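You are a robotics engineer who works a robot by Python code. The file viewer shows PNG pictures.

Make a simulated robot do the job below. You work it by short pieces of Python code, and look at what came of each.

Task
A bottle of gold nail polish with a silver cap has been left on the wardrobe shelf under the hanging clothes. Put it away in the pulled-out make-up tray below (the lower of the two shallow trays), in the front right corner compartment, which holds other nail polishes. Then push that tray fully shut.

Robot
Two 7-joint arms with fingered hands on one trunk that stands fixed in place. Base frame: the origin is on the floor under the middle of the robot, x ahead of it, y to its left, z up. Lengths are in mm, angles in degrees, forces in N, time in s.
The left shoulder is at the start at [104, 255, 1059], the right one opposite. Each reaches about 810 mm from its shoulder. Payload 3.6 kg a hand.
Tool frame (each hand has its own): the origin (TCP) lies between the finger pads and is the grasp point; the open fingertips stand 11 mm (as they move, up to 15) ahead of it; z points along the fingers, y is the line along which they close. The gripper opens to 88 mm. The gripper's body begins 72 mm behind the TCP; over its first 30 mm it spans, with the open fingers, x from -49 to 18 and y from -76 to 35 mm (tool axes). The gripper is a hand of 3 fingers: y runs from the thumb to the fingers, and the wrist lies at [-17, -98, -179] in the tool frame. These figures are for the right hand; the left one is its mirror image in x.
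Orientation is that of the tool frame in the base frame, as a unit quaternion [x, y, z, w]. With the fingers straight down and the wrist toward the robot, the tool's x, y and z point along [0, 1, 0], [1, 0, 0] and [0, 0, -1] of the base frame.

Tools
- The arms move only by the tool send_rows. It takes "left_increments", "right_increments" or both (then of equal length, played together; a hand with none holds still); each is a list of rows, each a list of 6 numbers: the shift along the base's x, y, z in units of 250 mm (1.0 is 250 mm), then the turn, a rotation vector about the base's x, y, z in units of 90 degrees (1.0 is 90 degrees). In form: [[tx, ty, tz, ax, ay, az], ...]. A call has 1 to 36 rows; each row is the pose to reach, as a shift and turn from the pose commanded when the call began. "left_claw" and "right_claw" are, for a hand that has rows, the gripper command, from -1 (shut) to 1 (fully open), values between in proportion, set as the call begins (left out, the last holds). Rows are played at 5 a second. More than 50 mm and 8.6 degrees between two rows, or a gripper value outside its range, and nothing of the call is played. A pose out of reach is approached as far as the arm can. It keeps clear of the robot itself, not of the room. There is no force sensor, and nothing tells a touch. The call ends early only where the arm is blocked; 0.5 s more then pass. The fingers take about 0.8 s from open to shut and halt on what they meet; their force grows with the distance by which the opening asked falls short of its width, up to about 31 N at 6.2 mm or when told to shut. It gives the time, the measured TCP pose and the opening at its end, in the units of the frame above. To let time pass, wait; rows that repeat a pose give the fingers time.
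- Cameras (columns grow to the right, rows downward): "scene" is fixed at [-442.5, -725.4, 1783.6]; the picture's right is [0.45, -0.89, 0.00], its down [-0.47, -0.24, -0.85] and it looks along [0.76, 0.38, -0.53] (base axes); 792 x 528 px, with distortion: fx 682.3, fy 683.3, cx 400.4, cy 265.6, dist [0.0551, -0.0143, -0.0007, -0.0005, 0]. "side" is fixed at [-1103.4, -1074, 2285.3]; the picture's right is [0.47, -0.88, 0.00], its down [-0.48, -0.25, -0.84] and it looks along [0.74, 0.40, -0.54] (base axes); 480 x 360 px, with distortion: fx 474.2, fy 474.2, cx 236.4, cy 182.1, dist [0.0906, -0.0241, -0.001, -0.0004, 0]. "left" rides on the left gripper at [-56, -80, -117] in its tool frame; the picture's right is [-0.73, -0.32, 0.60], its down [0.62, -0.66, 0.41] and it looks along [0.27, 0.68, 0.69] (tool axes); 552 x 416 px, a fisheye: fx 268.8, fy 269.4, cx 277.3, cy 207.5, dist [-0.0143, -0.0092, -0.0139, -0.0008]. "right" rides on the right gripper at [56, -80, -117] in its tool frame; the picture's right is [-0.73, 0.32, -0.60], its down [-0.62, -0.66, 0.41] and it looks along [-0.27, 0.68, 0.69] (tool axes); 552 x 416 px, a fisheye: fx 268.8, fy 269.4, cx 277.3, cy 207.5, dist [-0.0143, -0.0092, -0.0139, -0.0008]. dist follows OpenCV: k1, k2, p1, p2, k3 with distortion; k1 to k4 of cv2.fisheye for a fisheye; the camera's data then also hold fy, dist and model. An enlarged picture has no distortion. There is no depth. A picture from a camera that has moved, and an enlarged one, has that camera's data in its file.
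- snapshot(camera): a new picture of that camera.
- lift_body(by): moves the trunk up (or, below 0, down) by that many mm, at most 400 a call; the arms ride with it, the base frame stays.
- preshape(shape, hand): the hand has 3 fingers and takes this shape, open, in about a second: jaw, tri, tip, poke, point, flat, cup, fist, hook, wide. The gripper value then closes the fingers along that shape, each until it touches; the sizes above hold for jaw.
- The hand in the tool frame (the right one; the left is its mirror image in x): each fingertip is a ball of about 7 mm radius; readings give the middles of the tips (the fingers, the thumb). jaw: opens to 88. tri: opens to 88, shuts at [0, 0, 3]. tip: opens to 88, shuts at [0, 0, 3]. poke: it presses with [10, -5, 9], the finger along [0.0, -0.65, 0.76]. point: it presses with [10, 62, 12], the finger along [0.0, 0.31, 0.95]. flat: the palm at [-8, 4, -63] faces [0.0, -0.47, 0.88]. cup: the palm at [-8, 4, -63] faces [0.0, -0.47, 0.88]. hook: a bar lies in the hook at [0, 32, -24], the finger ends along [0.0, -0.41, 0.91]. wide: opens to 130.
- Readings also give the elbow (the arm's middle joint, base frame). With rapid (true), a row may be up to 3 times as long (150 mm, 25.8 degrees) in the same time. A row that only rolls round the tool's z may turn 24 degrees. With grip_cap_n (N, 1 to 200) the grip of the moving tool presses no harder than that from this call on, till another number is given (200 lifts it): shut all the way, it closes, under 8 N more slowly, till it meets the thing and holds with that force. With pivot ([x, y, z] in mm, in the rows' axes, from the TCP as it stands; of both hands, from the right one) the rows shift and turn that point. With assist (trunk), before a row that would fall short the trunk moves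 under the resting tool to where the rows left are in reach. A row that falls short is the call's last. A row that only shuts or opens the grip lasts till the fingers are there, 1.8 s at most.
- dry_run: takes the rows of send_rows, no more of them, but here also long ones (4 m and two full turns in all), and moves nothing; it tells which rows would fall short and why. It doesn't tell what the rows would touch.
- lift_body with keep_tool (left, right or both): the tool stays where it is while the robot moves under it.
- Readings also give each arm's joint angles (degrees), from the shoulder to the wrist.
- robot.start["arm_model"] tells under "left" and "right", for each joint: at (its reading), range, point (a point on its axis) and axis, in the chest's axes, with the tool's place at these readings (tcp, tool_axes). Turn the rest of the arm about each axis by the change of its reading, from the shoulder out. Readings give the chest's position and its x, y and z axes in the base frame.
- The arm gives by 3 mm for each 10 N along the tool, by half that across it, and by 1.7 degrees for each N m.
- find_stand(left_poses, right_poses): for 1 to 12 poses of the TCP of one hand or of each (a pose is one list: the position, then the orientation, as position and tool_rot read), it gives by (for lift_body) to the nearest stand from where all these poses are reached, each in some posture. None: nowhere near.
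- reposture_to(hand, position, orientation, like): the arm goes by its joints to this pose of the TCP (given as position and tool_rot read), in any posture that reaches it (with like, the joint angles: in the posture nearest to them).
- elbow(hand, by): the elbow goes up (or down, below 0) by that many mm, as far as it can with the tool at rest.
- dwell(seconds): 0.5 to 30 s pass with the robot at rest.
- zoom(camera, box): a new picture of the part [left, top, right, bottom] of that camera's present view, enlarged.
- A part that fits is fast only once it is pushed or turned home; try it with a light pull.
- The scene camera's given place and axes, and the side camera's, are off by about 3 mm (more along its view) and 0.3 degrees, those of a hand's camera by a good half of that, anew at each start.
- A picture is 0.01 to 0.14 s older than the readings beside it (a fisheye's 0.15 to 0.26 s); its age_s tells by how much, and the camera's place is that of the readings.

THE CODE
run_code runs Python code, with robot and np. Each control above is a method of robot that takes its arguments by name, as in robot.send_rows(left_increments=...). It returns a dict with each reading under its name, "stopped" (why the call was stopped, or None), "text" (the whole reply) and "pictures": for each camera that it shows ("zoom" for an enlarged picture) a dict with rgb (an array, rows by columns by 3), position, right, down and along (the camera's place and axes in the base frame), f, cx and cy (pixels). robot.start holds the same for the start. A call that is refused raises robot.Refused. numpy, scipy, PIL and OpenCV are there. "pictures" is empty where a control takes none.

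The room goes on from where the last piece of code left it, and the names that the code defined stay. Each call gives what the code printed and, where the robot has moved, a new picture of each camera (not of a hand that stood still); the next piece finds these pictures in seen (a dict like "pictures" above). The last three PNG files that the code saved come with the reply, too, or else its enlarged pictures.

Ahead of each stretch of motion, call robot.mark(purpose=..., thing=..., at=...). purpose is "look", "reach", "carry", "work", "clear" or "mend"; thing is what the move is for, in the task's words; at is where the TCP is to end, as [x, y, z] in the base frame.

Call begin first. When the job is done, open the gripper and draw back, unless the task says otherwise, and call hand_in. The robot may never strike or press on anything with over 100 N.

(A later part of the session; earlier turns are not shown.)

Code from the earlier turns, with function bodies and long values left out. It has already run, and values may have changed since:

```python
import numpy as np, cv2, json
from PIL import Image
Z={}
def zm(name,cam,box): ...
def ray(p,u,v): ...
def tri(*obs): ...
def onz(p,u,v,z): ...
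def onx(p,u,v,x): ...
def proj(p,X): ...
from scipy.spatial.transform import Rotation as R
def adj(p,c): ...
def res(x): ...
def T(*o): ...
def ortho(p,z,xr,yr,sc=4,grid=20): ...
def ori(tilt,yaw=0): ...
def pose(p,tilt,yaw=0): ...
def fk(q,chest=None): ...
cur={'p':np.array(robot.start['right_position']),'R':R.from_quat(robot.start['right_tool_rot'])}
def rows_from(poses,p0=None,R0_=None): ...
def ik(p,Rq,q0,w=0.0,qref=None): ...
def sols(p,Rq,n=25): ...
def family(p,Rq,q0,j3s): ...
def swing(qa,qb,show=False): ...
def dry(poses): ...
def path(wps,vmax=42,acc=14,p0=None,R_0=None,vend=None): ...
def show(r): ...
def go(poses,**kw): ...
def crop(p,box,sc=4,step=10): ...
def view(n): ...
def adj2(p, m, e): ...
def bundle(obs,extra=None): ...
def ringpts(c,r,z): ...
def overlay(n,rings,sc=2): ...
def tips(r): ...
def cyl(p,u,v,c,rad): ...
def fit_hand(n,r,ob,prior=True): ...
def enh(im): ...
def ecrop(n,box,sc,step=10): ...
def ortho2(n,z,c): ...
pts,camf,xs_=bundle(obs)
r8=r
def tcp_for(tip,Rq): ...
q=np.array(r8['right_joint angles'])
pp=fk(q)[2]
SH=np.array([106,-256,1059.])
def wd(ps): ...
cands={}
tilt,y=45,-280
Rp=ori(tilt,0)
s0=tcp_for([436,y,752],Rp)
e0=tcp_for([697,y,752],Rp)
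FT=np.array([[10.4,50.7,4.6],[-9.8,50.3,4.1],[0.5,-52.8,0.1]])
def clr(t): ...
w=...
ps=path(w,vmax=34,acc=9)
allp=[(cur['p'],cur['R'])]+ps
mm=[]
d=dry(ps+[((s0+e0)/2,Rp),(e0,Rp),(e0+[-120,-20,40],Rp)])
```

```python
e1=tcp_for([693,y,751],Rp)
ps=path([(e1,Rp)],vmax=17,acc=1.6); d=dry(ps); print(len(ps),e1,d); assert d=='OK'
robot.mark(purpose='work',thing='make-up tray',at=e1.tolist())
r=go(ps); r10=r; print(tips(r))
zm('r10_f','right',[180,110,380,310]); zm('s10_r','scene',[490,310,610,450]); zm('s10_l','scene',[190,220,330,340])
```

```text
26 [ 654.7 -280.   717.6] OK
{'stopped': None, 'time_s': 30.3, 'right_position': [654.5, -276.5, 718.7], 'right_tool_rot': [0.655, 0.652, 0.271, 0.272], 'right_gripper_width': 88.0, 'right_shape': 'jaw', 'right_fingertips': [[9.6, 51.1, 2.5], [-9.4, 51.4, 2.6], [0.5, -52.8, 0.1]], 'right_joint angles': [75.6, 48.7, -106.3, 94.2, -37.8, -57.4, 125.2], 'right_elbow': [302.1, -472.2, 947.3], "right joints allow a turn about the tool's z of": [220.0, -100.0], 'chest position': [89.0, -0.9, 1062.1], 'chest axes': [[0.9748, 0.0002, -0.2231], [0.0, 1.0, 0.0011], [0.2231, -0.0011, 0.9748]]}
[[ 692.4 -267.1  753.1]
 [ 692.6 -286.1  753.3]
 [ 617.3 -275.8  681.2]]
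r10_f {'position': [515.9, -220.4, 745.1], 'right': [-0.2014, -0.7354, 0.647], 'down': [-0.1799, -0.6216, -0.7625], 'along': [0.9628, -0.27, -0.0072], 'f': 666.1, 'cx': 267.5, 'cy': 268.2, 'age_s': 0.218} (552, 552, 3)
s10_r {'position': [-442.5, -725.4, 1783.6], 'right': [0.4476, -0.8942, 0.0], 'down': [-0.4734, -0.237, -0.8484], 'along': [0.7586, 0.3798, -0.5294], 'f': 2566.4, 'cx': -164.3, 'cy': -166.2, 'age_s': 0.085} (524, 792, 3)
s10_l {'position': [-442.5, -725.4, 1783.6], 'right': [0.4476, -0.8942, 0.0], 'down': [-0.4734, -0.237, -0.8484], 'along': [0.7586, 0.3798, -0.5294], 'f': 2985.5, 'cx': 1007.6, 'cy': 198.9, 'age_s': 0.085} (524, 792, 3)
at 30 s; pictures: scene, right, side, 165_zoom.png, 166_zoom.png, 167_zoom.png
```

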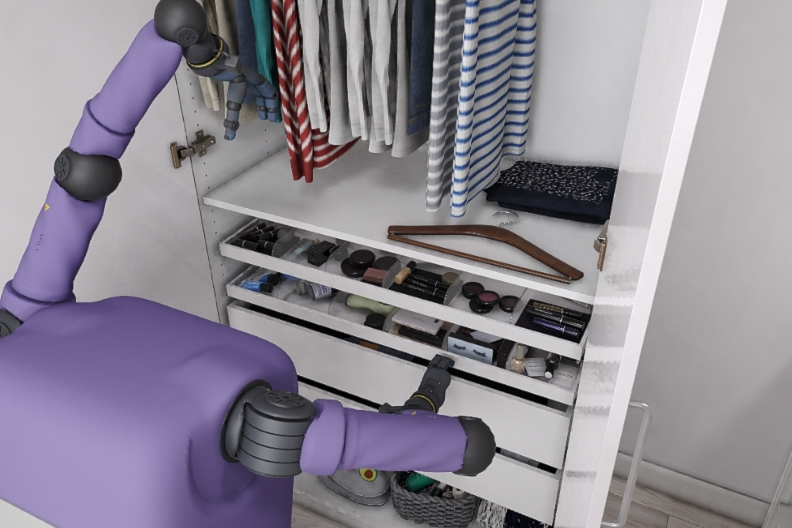

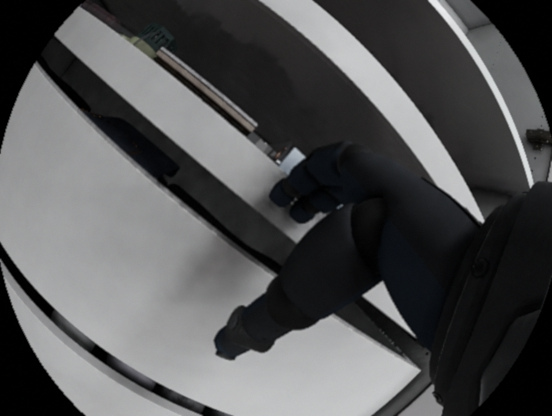

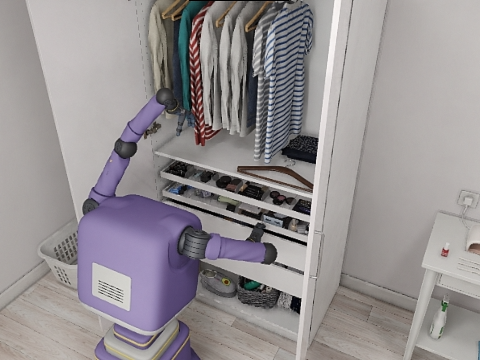

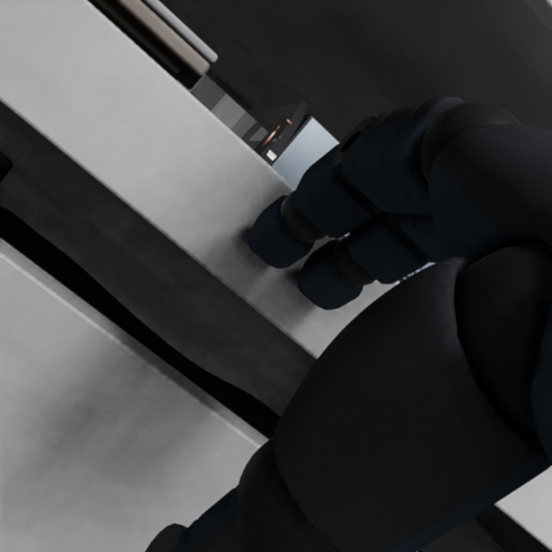

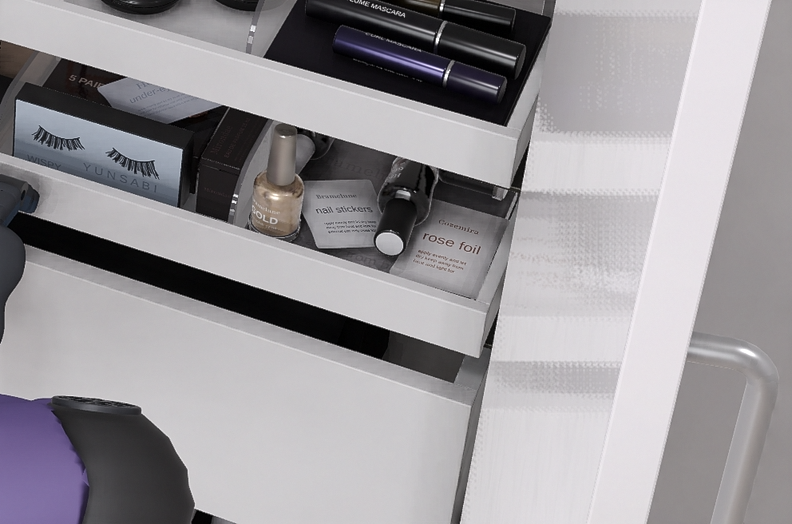

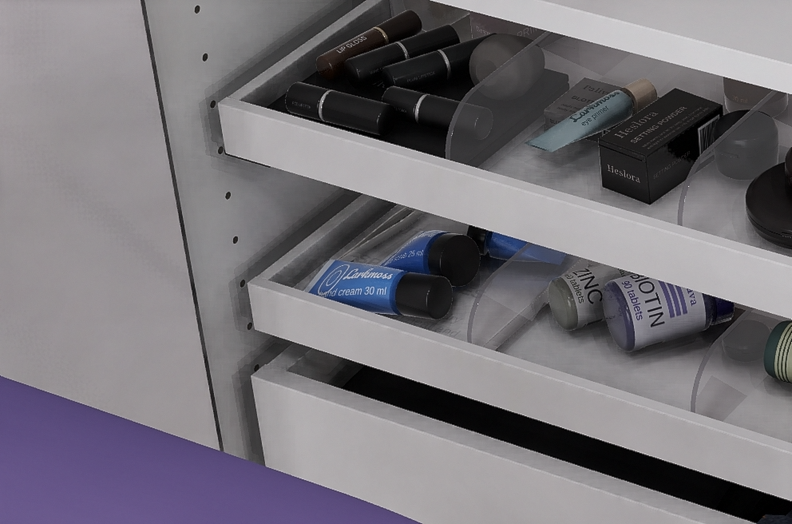

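```python
def ony(p,u,v,y):
    o,d=ray(p,u,v);return o+d*(y-o[1])/d[1]
A={n:camf(n) for n in Z}
print(pts['upR'],pts['upRb'],pts['trayR'],pts['trayRb'],pts['upL'])
print('R lower',onz(A['s10_r'],486,316,pts['trayR'][2]),onz(A['s10_r'],479,358,pts['trayRb'][2]))
print('R upper',onz(A['s10_r'],517,138,pts['upR'][2]),onz(A['s10_r'],510,187,pts['upRb'][2]))
for nm,uv in (('upper',(218,100)),('lower',(248,283)),('drawer',(251,376))): print('L',nm,ony(A['s10_l'],*uv,pts['upL'][1]))
Image.fromarray(np.hstack([crop(Z['s10_l'],(190,80,300,400),4,10),crop(Z['s10_r'],(440,110,550,430),4,10)])).save('a.png')
```

```text
[ 701.7 -566.2  896.4] [ 701.9 -566.2  862.6] [ 453.5 -565.8  768.9] [ 453.8 -566.4  735.1] [701.9 364.5 895.9]
R lower [ 701.  -566.5  768.9] [ 702.6 -566.6  735.1]
R upper [ 703.2 -565.5  896.4] [ 702.9 -566.6  862.6]
L upper [701.6 364.5 898.7]
L lower [701.6 364.5 769.9]
L drawer [691.2 364.5 707.2]
at 30 s; pictures: a.png
```

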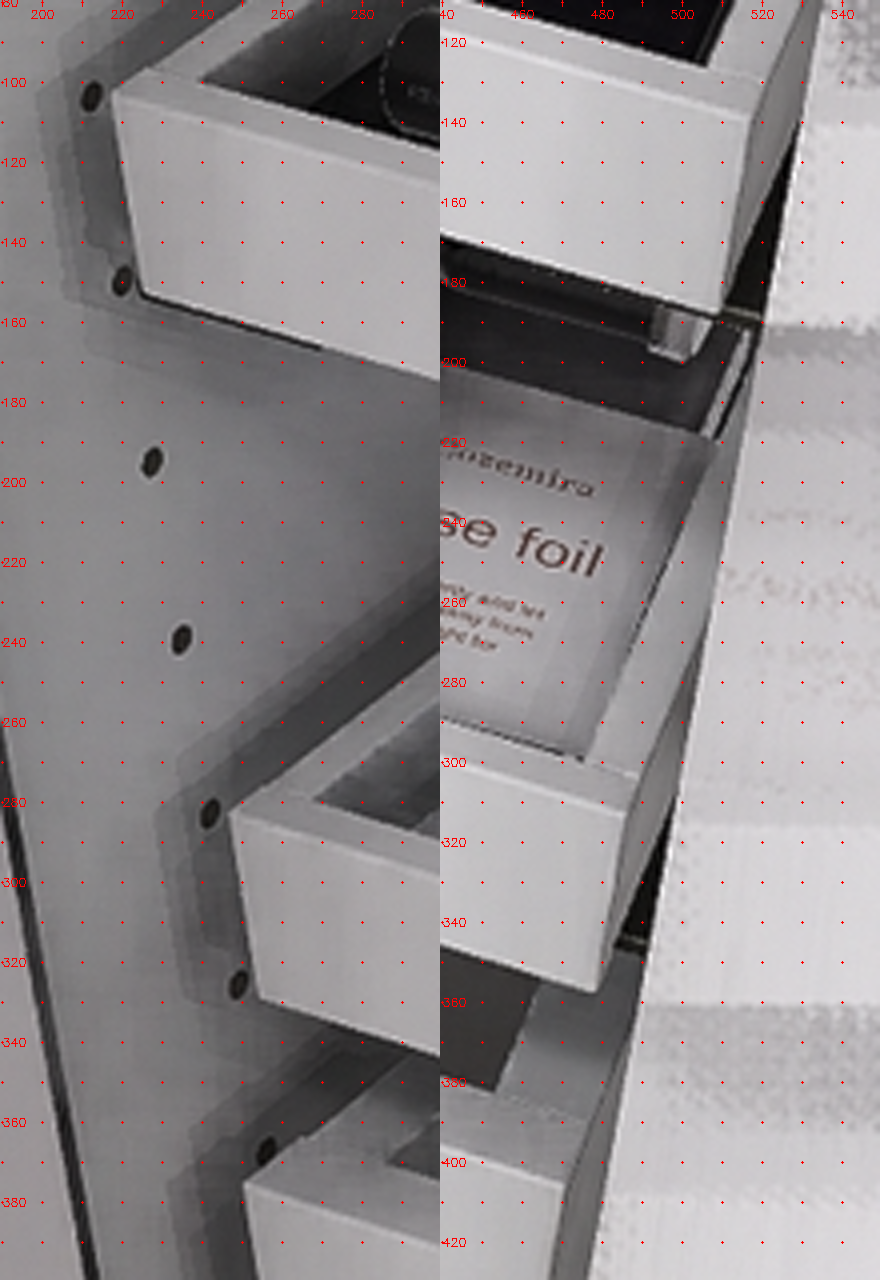

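```python
e2=cur['p']+[3,0,0]
robot.mark(purpose='work',thing='make-up tray',at=e2.tolist())
r=go([(cur['p']+[1.8,0,0],Rp),(e2,Rp)]); r11=r; print(tips(r))
zm('s11_r','scene',[490,310,610,450]); zm('s11_l','scene',[190,220,330,340])
def shift(a,b,box):
    ga=cv2.cvtColor(np.ascontiguousarray(Z[a]['rgb']),cv2.COLOR_RGB2GRAY).astype(np.float32)[box[1]:box[3],box[0]:box[2]]
    gb=cv2.cvtColor(np.ascontiguousarray(Z[b]['rgb']),cv2.COLOR_RGB2GRAY).astype(np.float32)[box[1]:box[3],box[0]:box[2]]
    W=np.eye(2,3,dtype=np.float32);_,W=cv2.findTransformECC(ga,gb,W,cv2.MOTION_TRANSLATION);return np.round(W[:,2],2).tolist()
print('lower',shift('s10_r','s11_r',(200,170,490,300)),shift('s10_l','s11_l',(290,255,460,330)),'upper',shift('s10_r','s11_r',(310,10,520,120)))
print('px per mm',proj(A['s10_r'],[711,-500,760])-proj(A['s10_r'],[701,-500,760]),proj(A['s10_l'],[711,300,760])-proj(A['s10_l'],[701,300,760]),'(per 10 mm)')
```

```text
{'stopped': None, 'time_s': 31.0, 'right_position': [654.7, -277.7, 719.6], 'right_tool_rot': [0.654, 0.651, 0.271, 0.273], 'right_gripper_width': 87.4, 'right_shape': 'jaw', 'right_fingertips': [[10.3, 50.6, 4.1], [-9.7, 50.5, 4.0], [0.5, -52.8, 0.1]], 'right_joint angles': [75.5, 48.5, -106.1, 93.7, -38.1, -57.2, 125.5], 'right_elbow': [302.1, -472.2, 947.3], "right joints allow a turn about the tool's z of": [220.0, -100.0], 'chest position': [87.8, -2.3, 1062.5], 'chest axes': [[0.9749, 0.0002, -0.2224], [0.0001, 1.0, 0.001], [0.2224, -0.001, 0.9749]]}
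[[ 693.3 -267.6  752.6]
 [ 693.  -287.6  752.7]
 [ 617.6 -277.1  682. ]]
s11_r {'position': [-442.5, -725.4, 1783.6], 'right': [0.4476, -0.8942, 0.0], 'down': [-0.4734, -0.237, -0.8484], 'along': [0.7586, 0.3798, -0.5294], 'f': 2566.4, 'cx': -164.3, 'cy': -166.2, 'age_s': 0.119} (524, 792, 3)
s11_l {'position': [-442.5, -725.4, 1783.6], 'right': [0.4476, -0.8942, 0.0], 'down': [-0.4734, -0.237, -0.8484], 'along': [0.7586, 0.3798, -0.5294], 'f': 2985.5, 'cx': 1007.6, 'cy': 198.9, 'age_s': 0.119} (524, 792, 3)
lower [-0.029999999329447746, -0.03999999910593033] [-0.029999999329447746, -0.0] upper [-0.0, 0.0]
px per mm [[  5.  -10.5]] [[10.2 -8.4]] (per 10 mm)
at 31 s; pictures: scene, side, 170_zoom.png, 171_zoom.png
```

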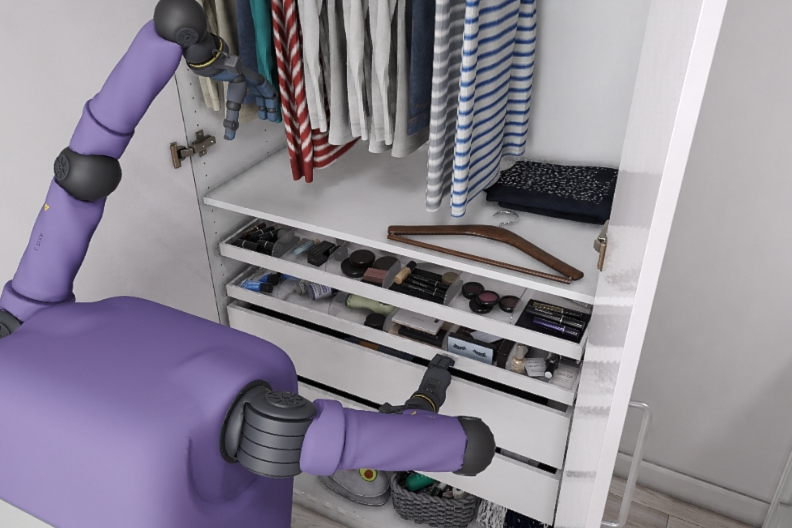

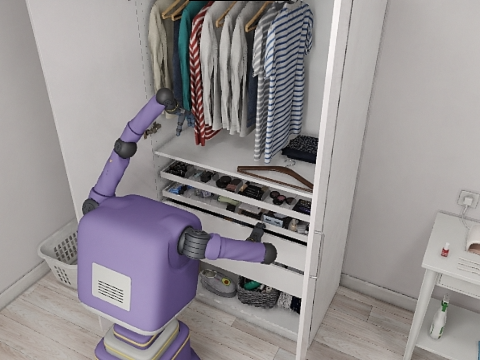

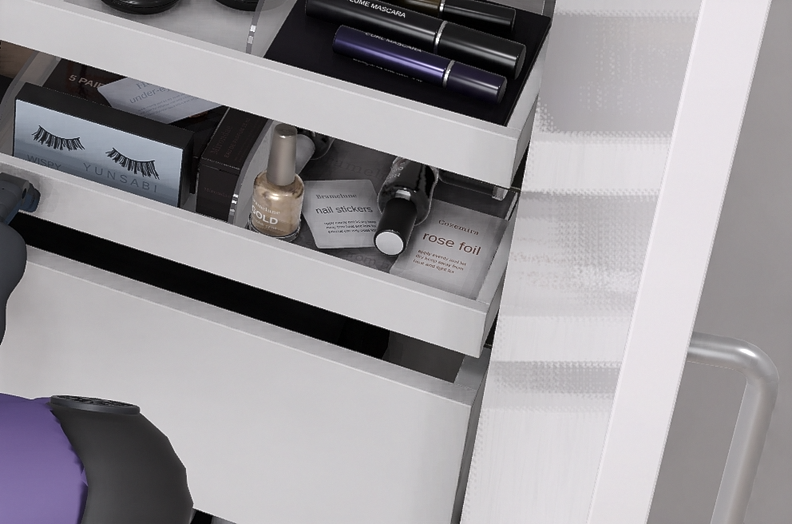

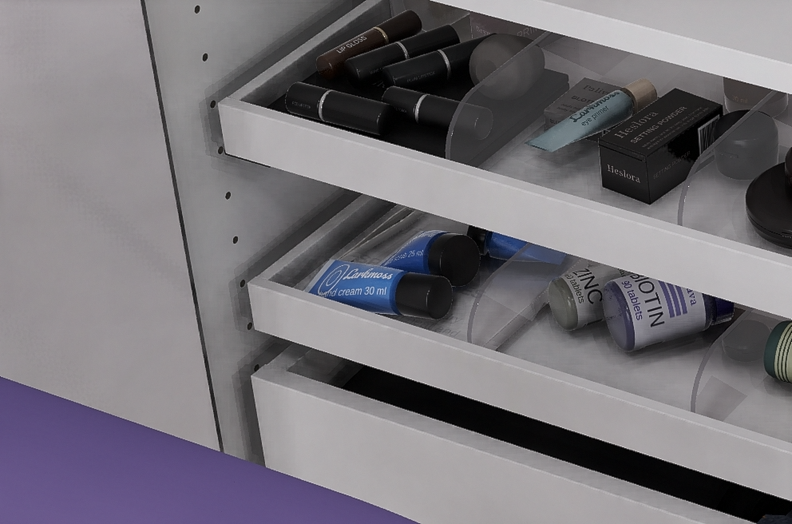

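```python
b=cur['p']+[-140,-25,25]
ps=path([(cur['p']+[-45,-3,2],Rp),(b,ori(40,0))],vmax=35,acc=10); d=dry(ps); print(len(ps),d); assert d=='OK'
robot.mark(purpose='clear',thing='make-up tray',at=b.tolist())
r=go(ps)
zm('s12_r','scene',[490,310,610,450]); zm('s12_l','scene',[190,220,330,340]); zm('s12_all','scene',[180,150,620,520])
print('lower',shift('s11_r','s12_r',(200,170,490,300)),shift('s11_l','s12_l',(290,255,460,330)))
Image.fromarray(np.hstack([Z['s_all']['rgb'],Z['s12_all']['rgb']])).save('a.png');Image.fromarray(Z['s12_r']['rgb']).save('b.png')
```

```text
8 OK
{'stopped': None, 'time_s': 33.0, 'right_position': [518.5, -302.7, 745.1], 'right_tool_rot': [0.663, 0.666, 0.242, 0.242], 'right_gripper_width': 88.0, 'right_shape': 'jaw', 'right_fingertips': [[9.9, 51.8, 3.7], [-10.0, 52.7, 4.2], [0.5, -52.8, 0.1]], 'right_joint angles': [75.1, 68.6, -112.3, 124.8, -39.4, -66.2, 117.8], 'right_elbow': [222.9, -536.3, 985.6], "right joints allow a turn about the tool's z of": [100.0, -300.0], 'chest position': [88.8, -1.2, 1061.3], 'chest axes': [[0.9746, 0.0003, -0.2241], [0.0, 1.0, 0.0013], [0.2241, -0.0013, 0.9746]]}
s12_r {'position': [-442.5, -725.4, 1783.6], 'right': [0.4476, -0.8942, 0.0], 'down': [-0.4734, -0.237, -0.8484], 'along': [0.7586, 0.3798, -0.5294], 'f': 2566.4, 'cx': -164.3, 'cy': -166.2, 'age_s': 0.122} (524, 792, 3)
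s12_l {'position': [-442.5, -725.4, 1783.6], 'right': [0.4476, -0.8942, 0.0], 'down': [-0.4734, -0.237, -0.8484], 'along': [0.7586, 0.3798, -0.5294], 'f': 2985.5, 'cx': 1007.6, 'cy': 198.9, 'age_s': 0.122} (524, 792, 3)
s12_all {'position': [-442.5, -725.4, 1783.6], 'right': [0.4476, -0.8942, 0.0], 'down': [-0.4734, -0.237, -0.8484], 'along': [0.7586, 0.3798, -0.5294], 'f': 972.2, 'cx': 396.4, 'cy': 164.0, 'age_s': 0.122} (524, 792, 3)
lower [0.05999999865889549, 0.05999999865889549] [0.009999999776482582, 0.009999999776482582]
at 33 s; pictures: scene, right, side, a.png, b.png
```

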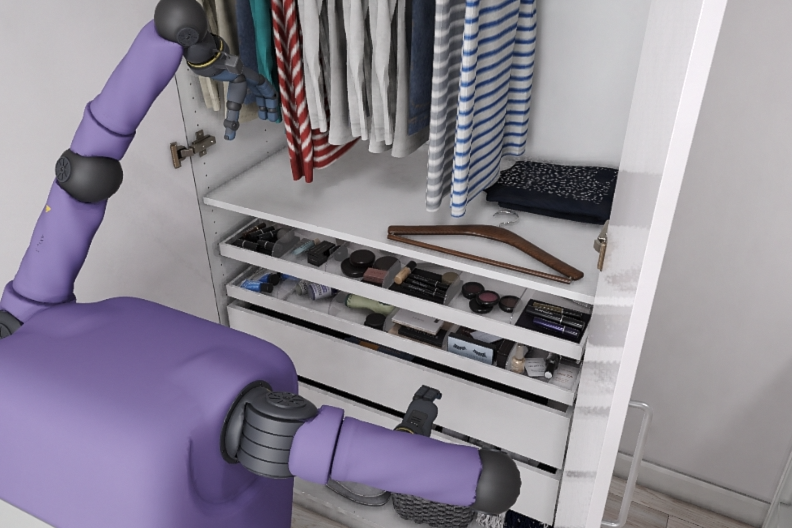

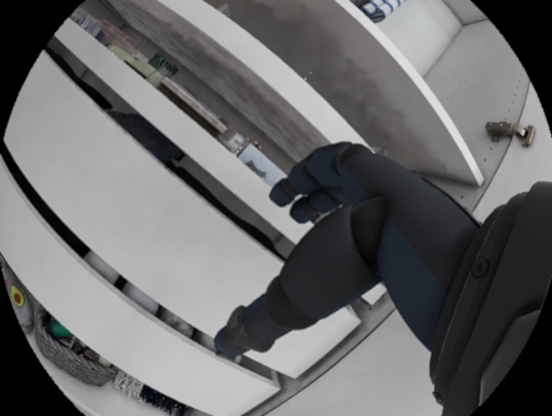

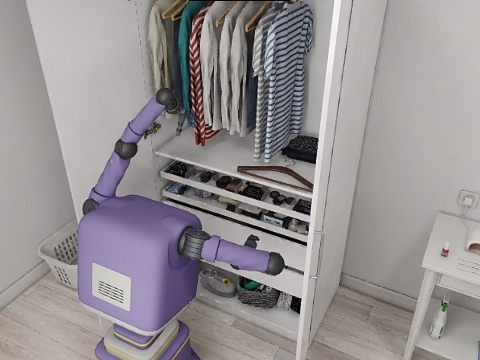

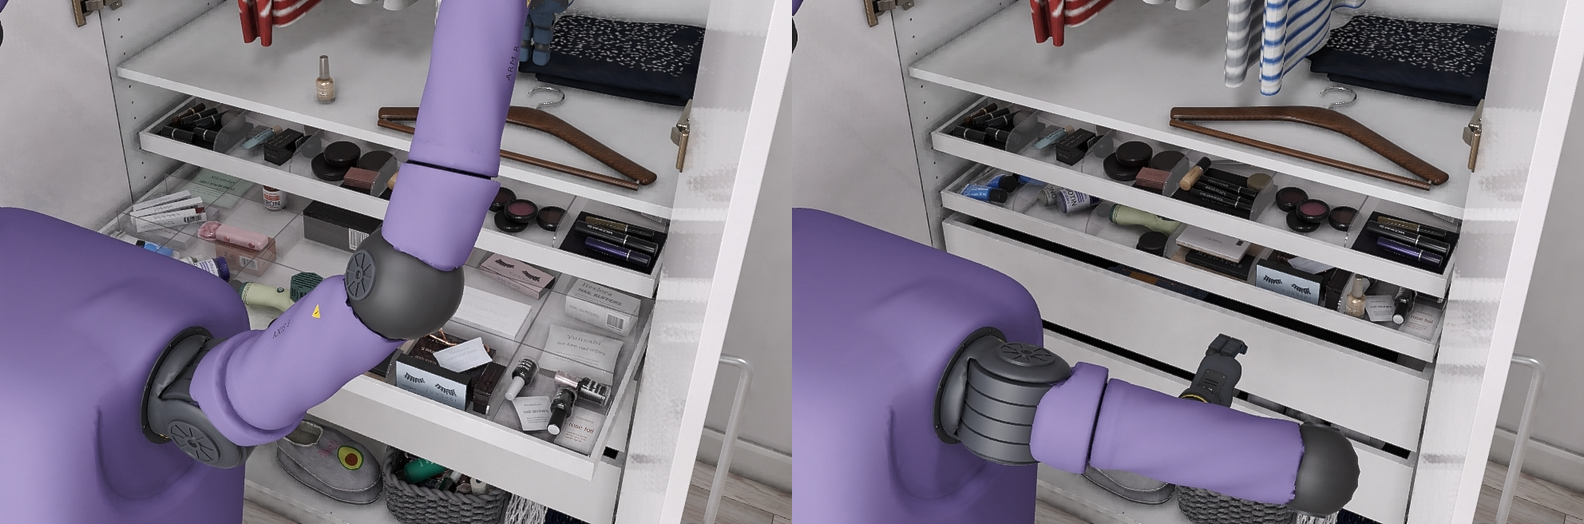

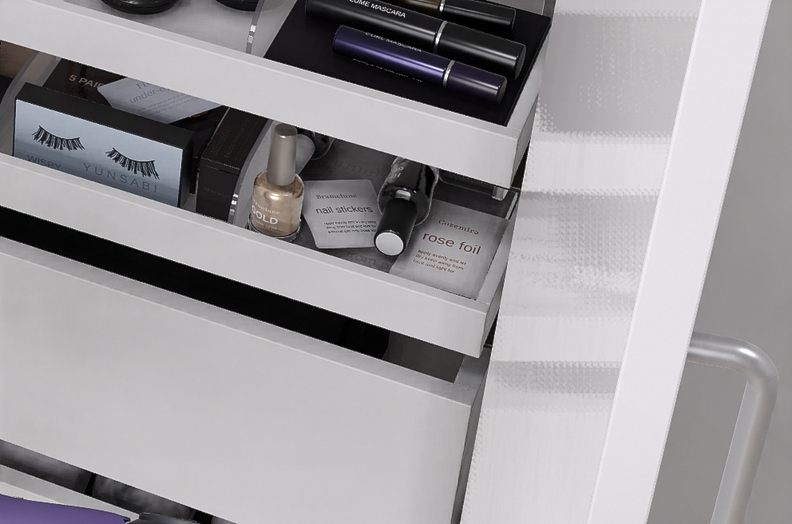

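Request:
hand_in()

```text
Handed in.
```

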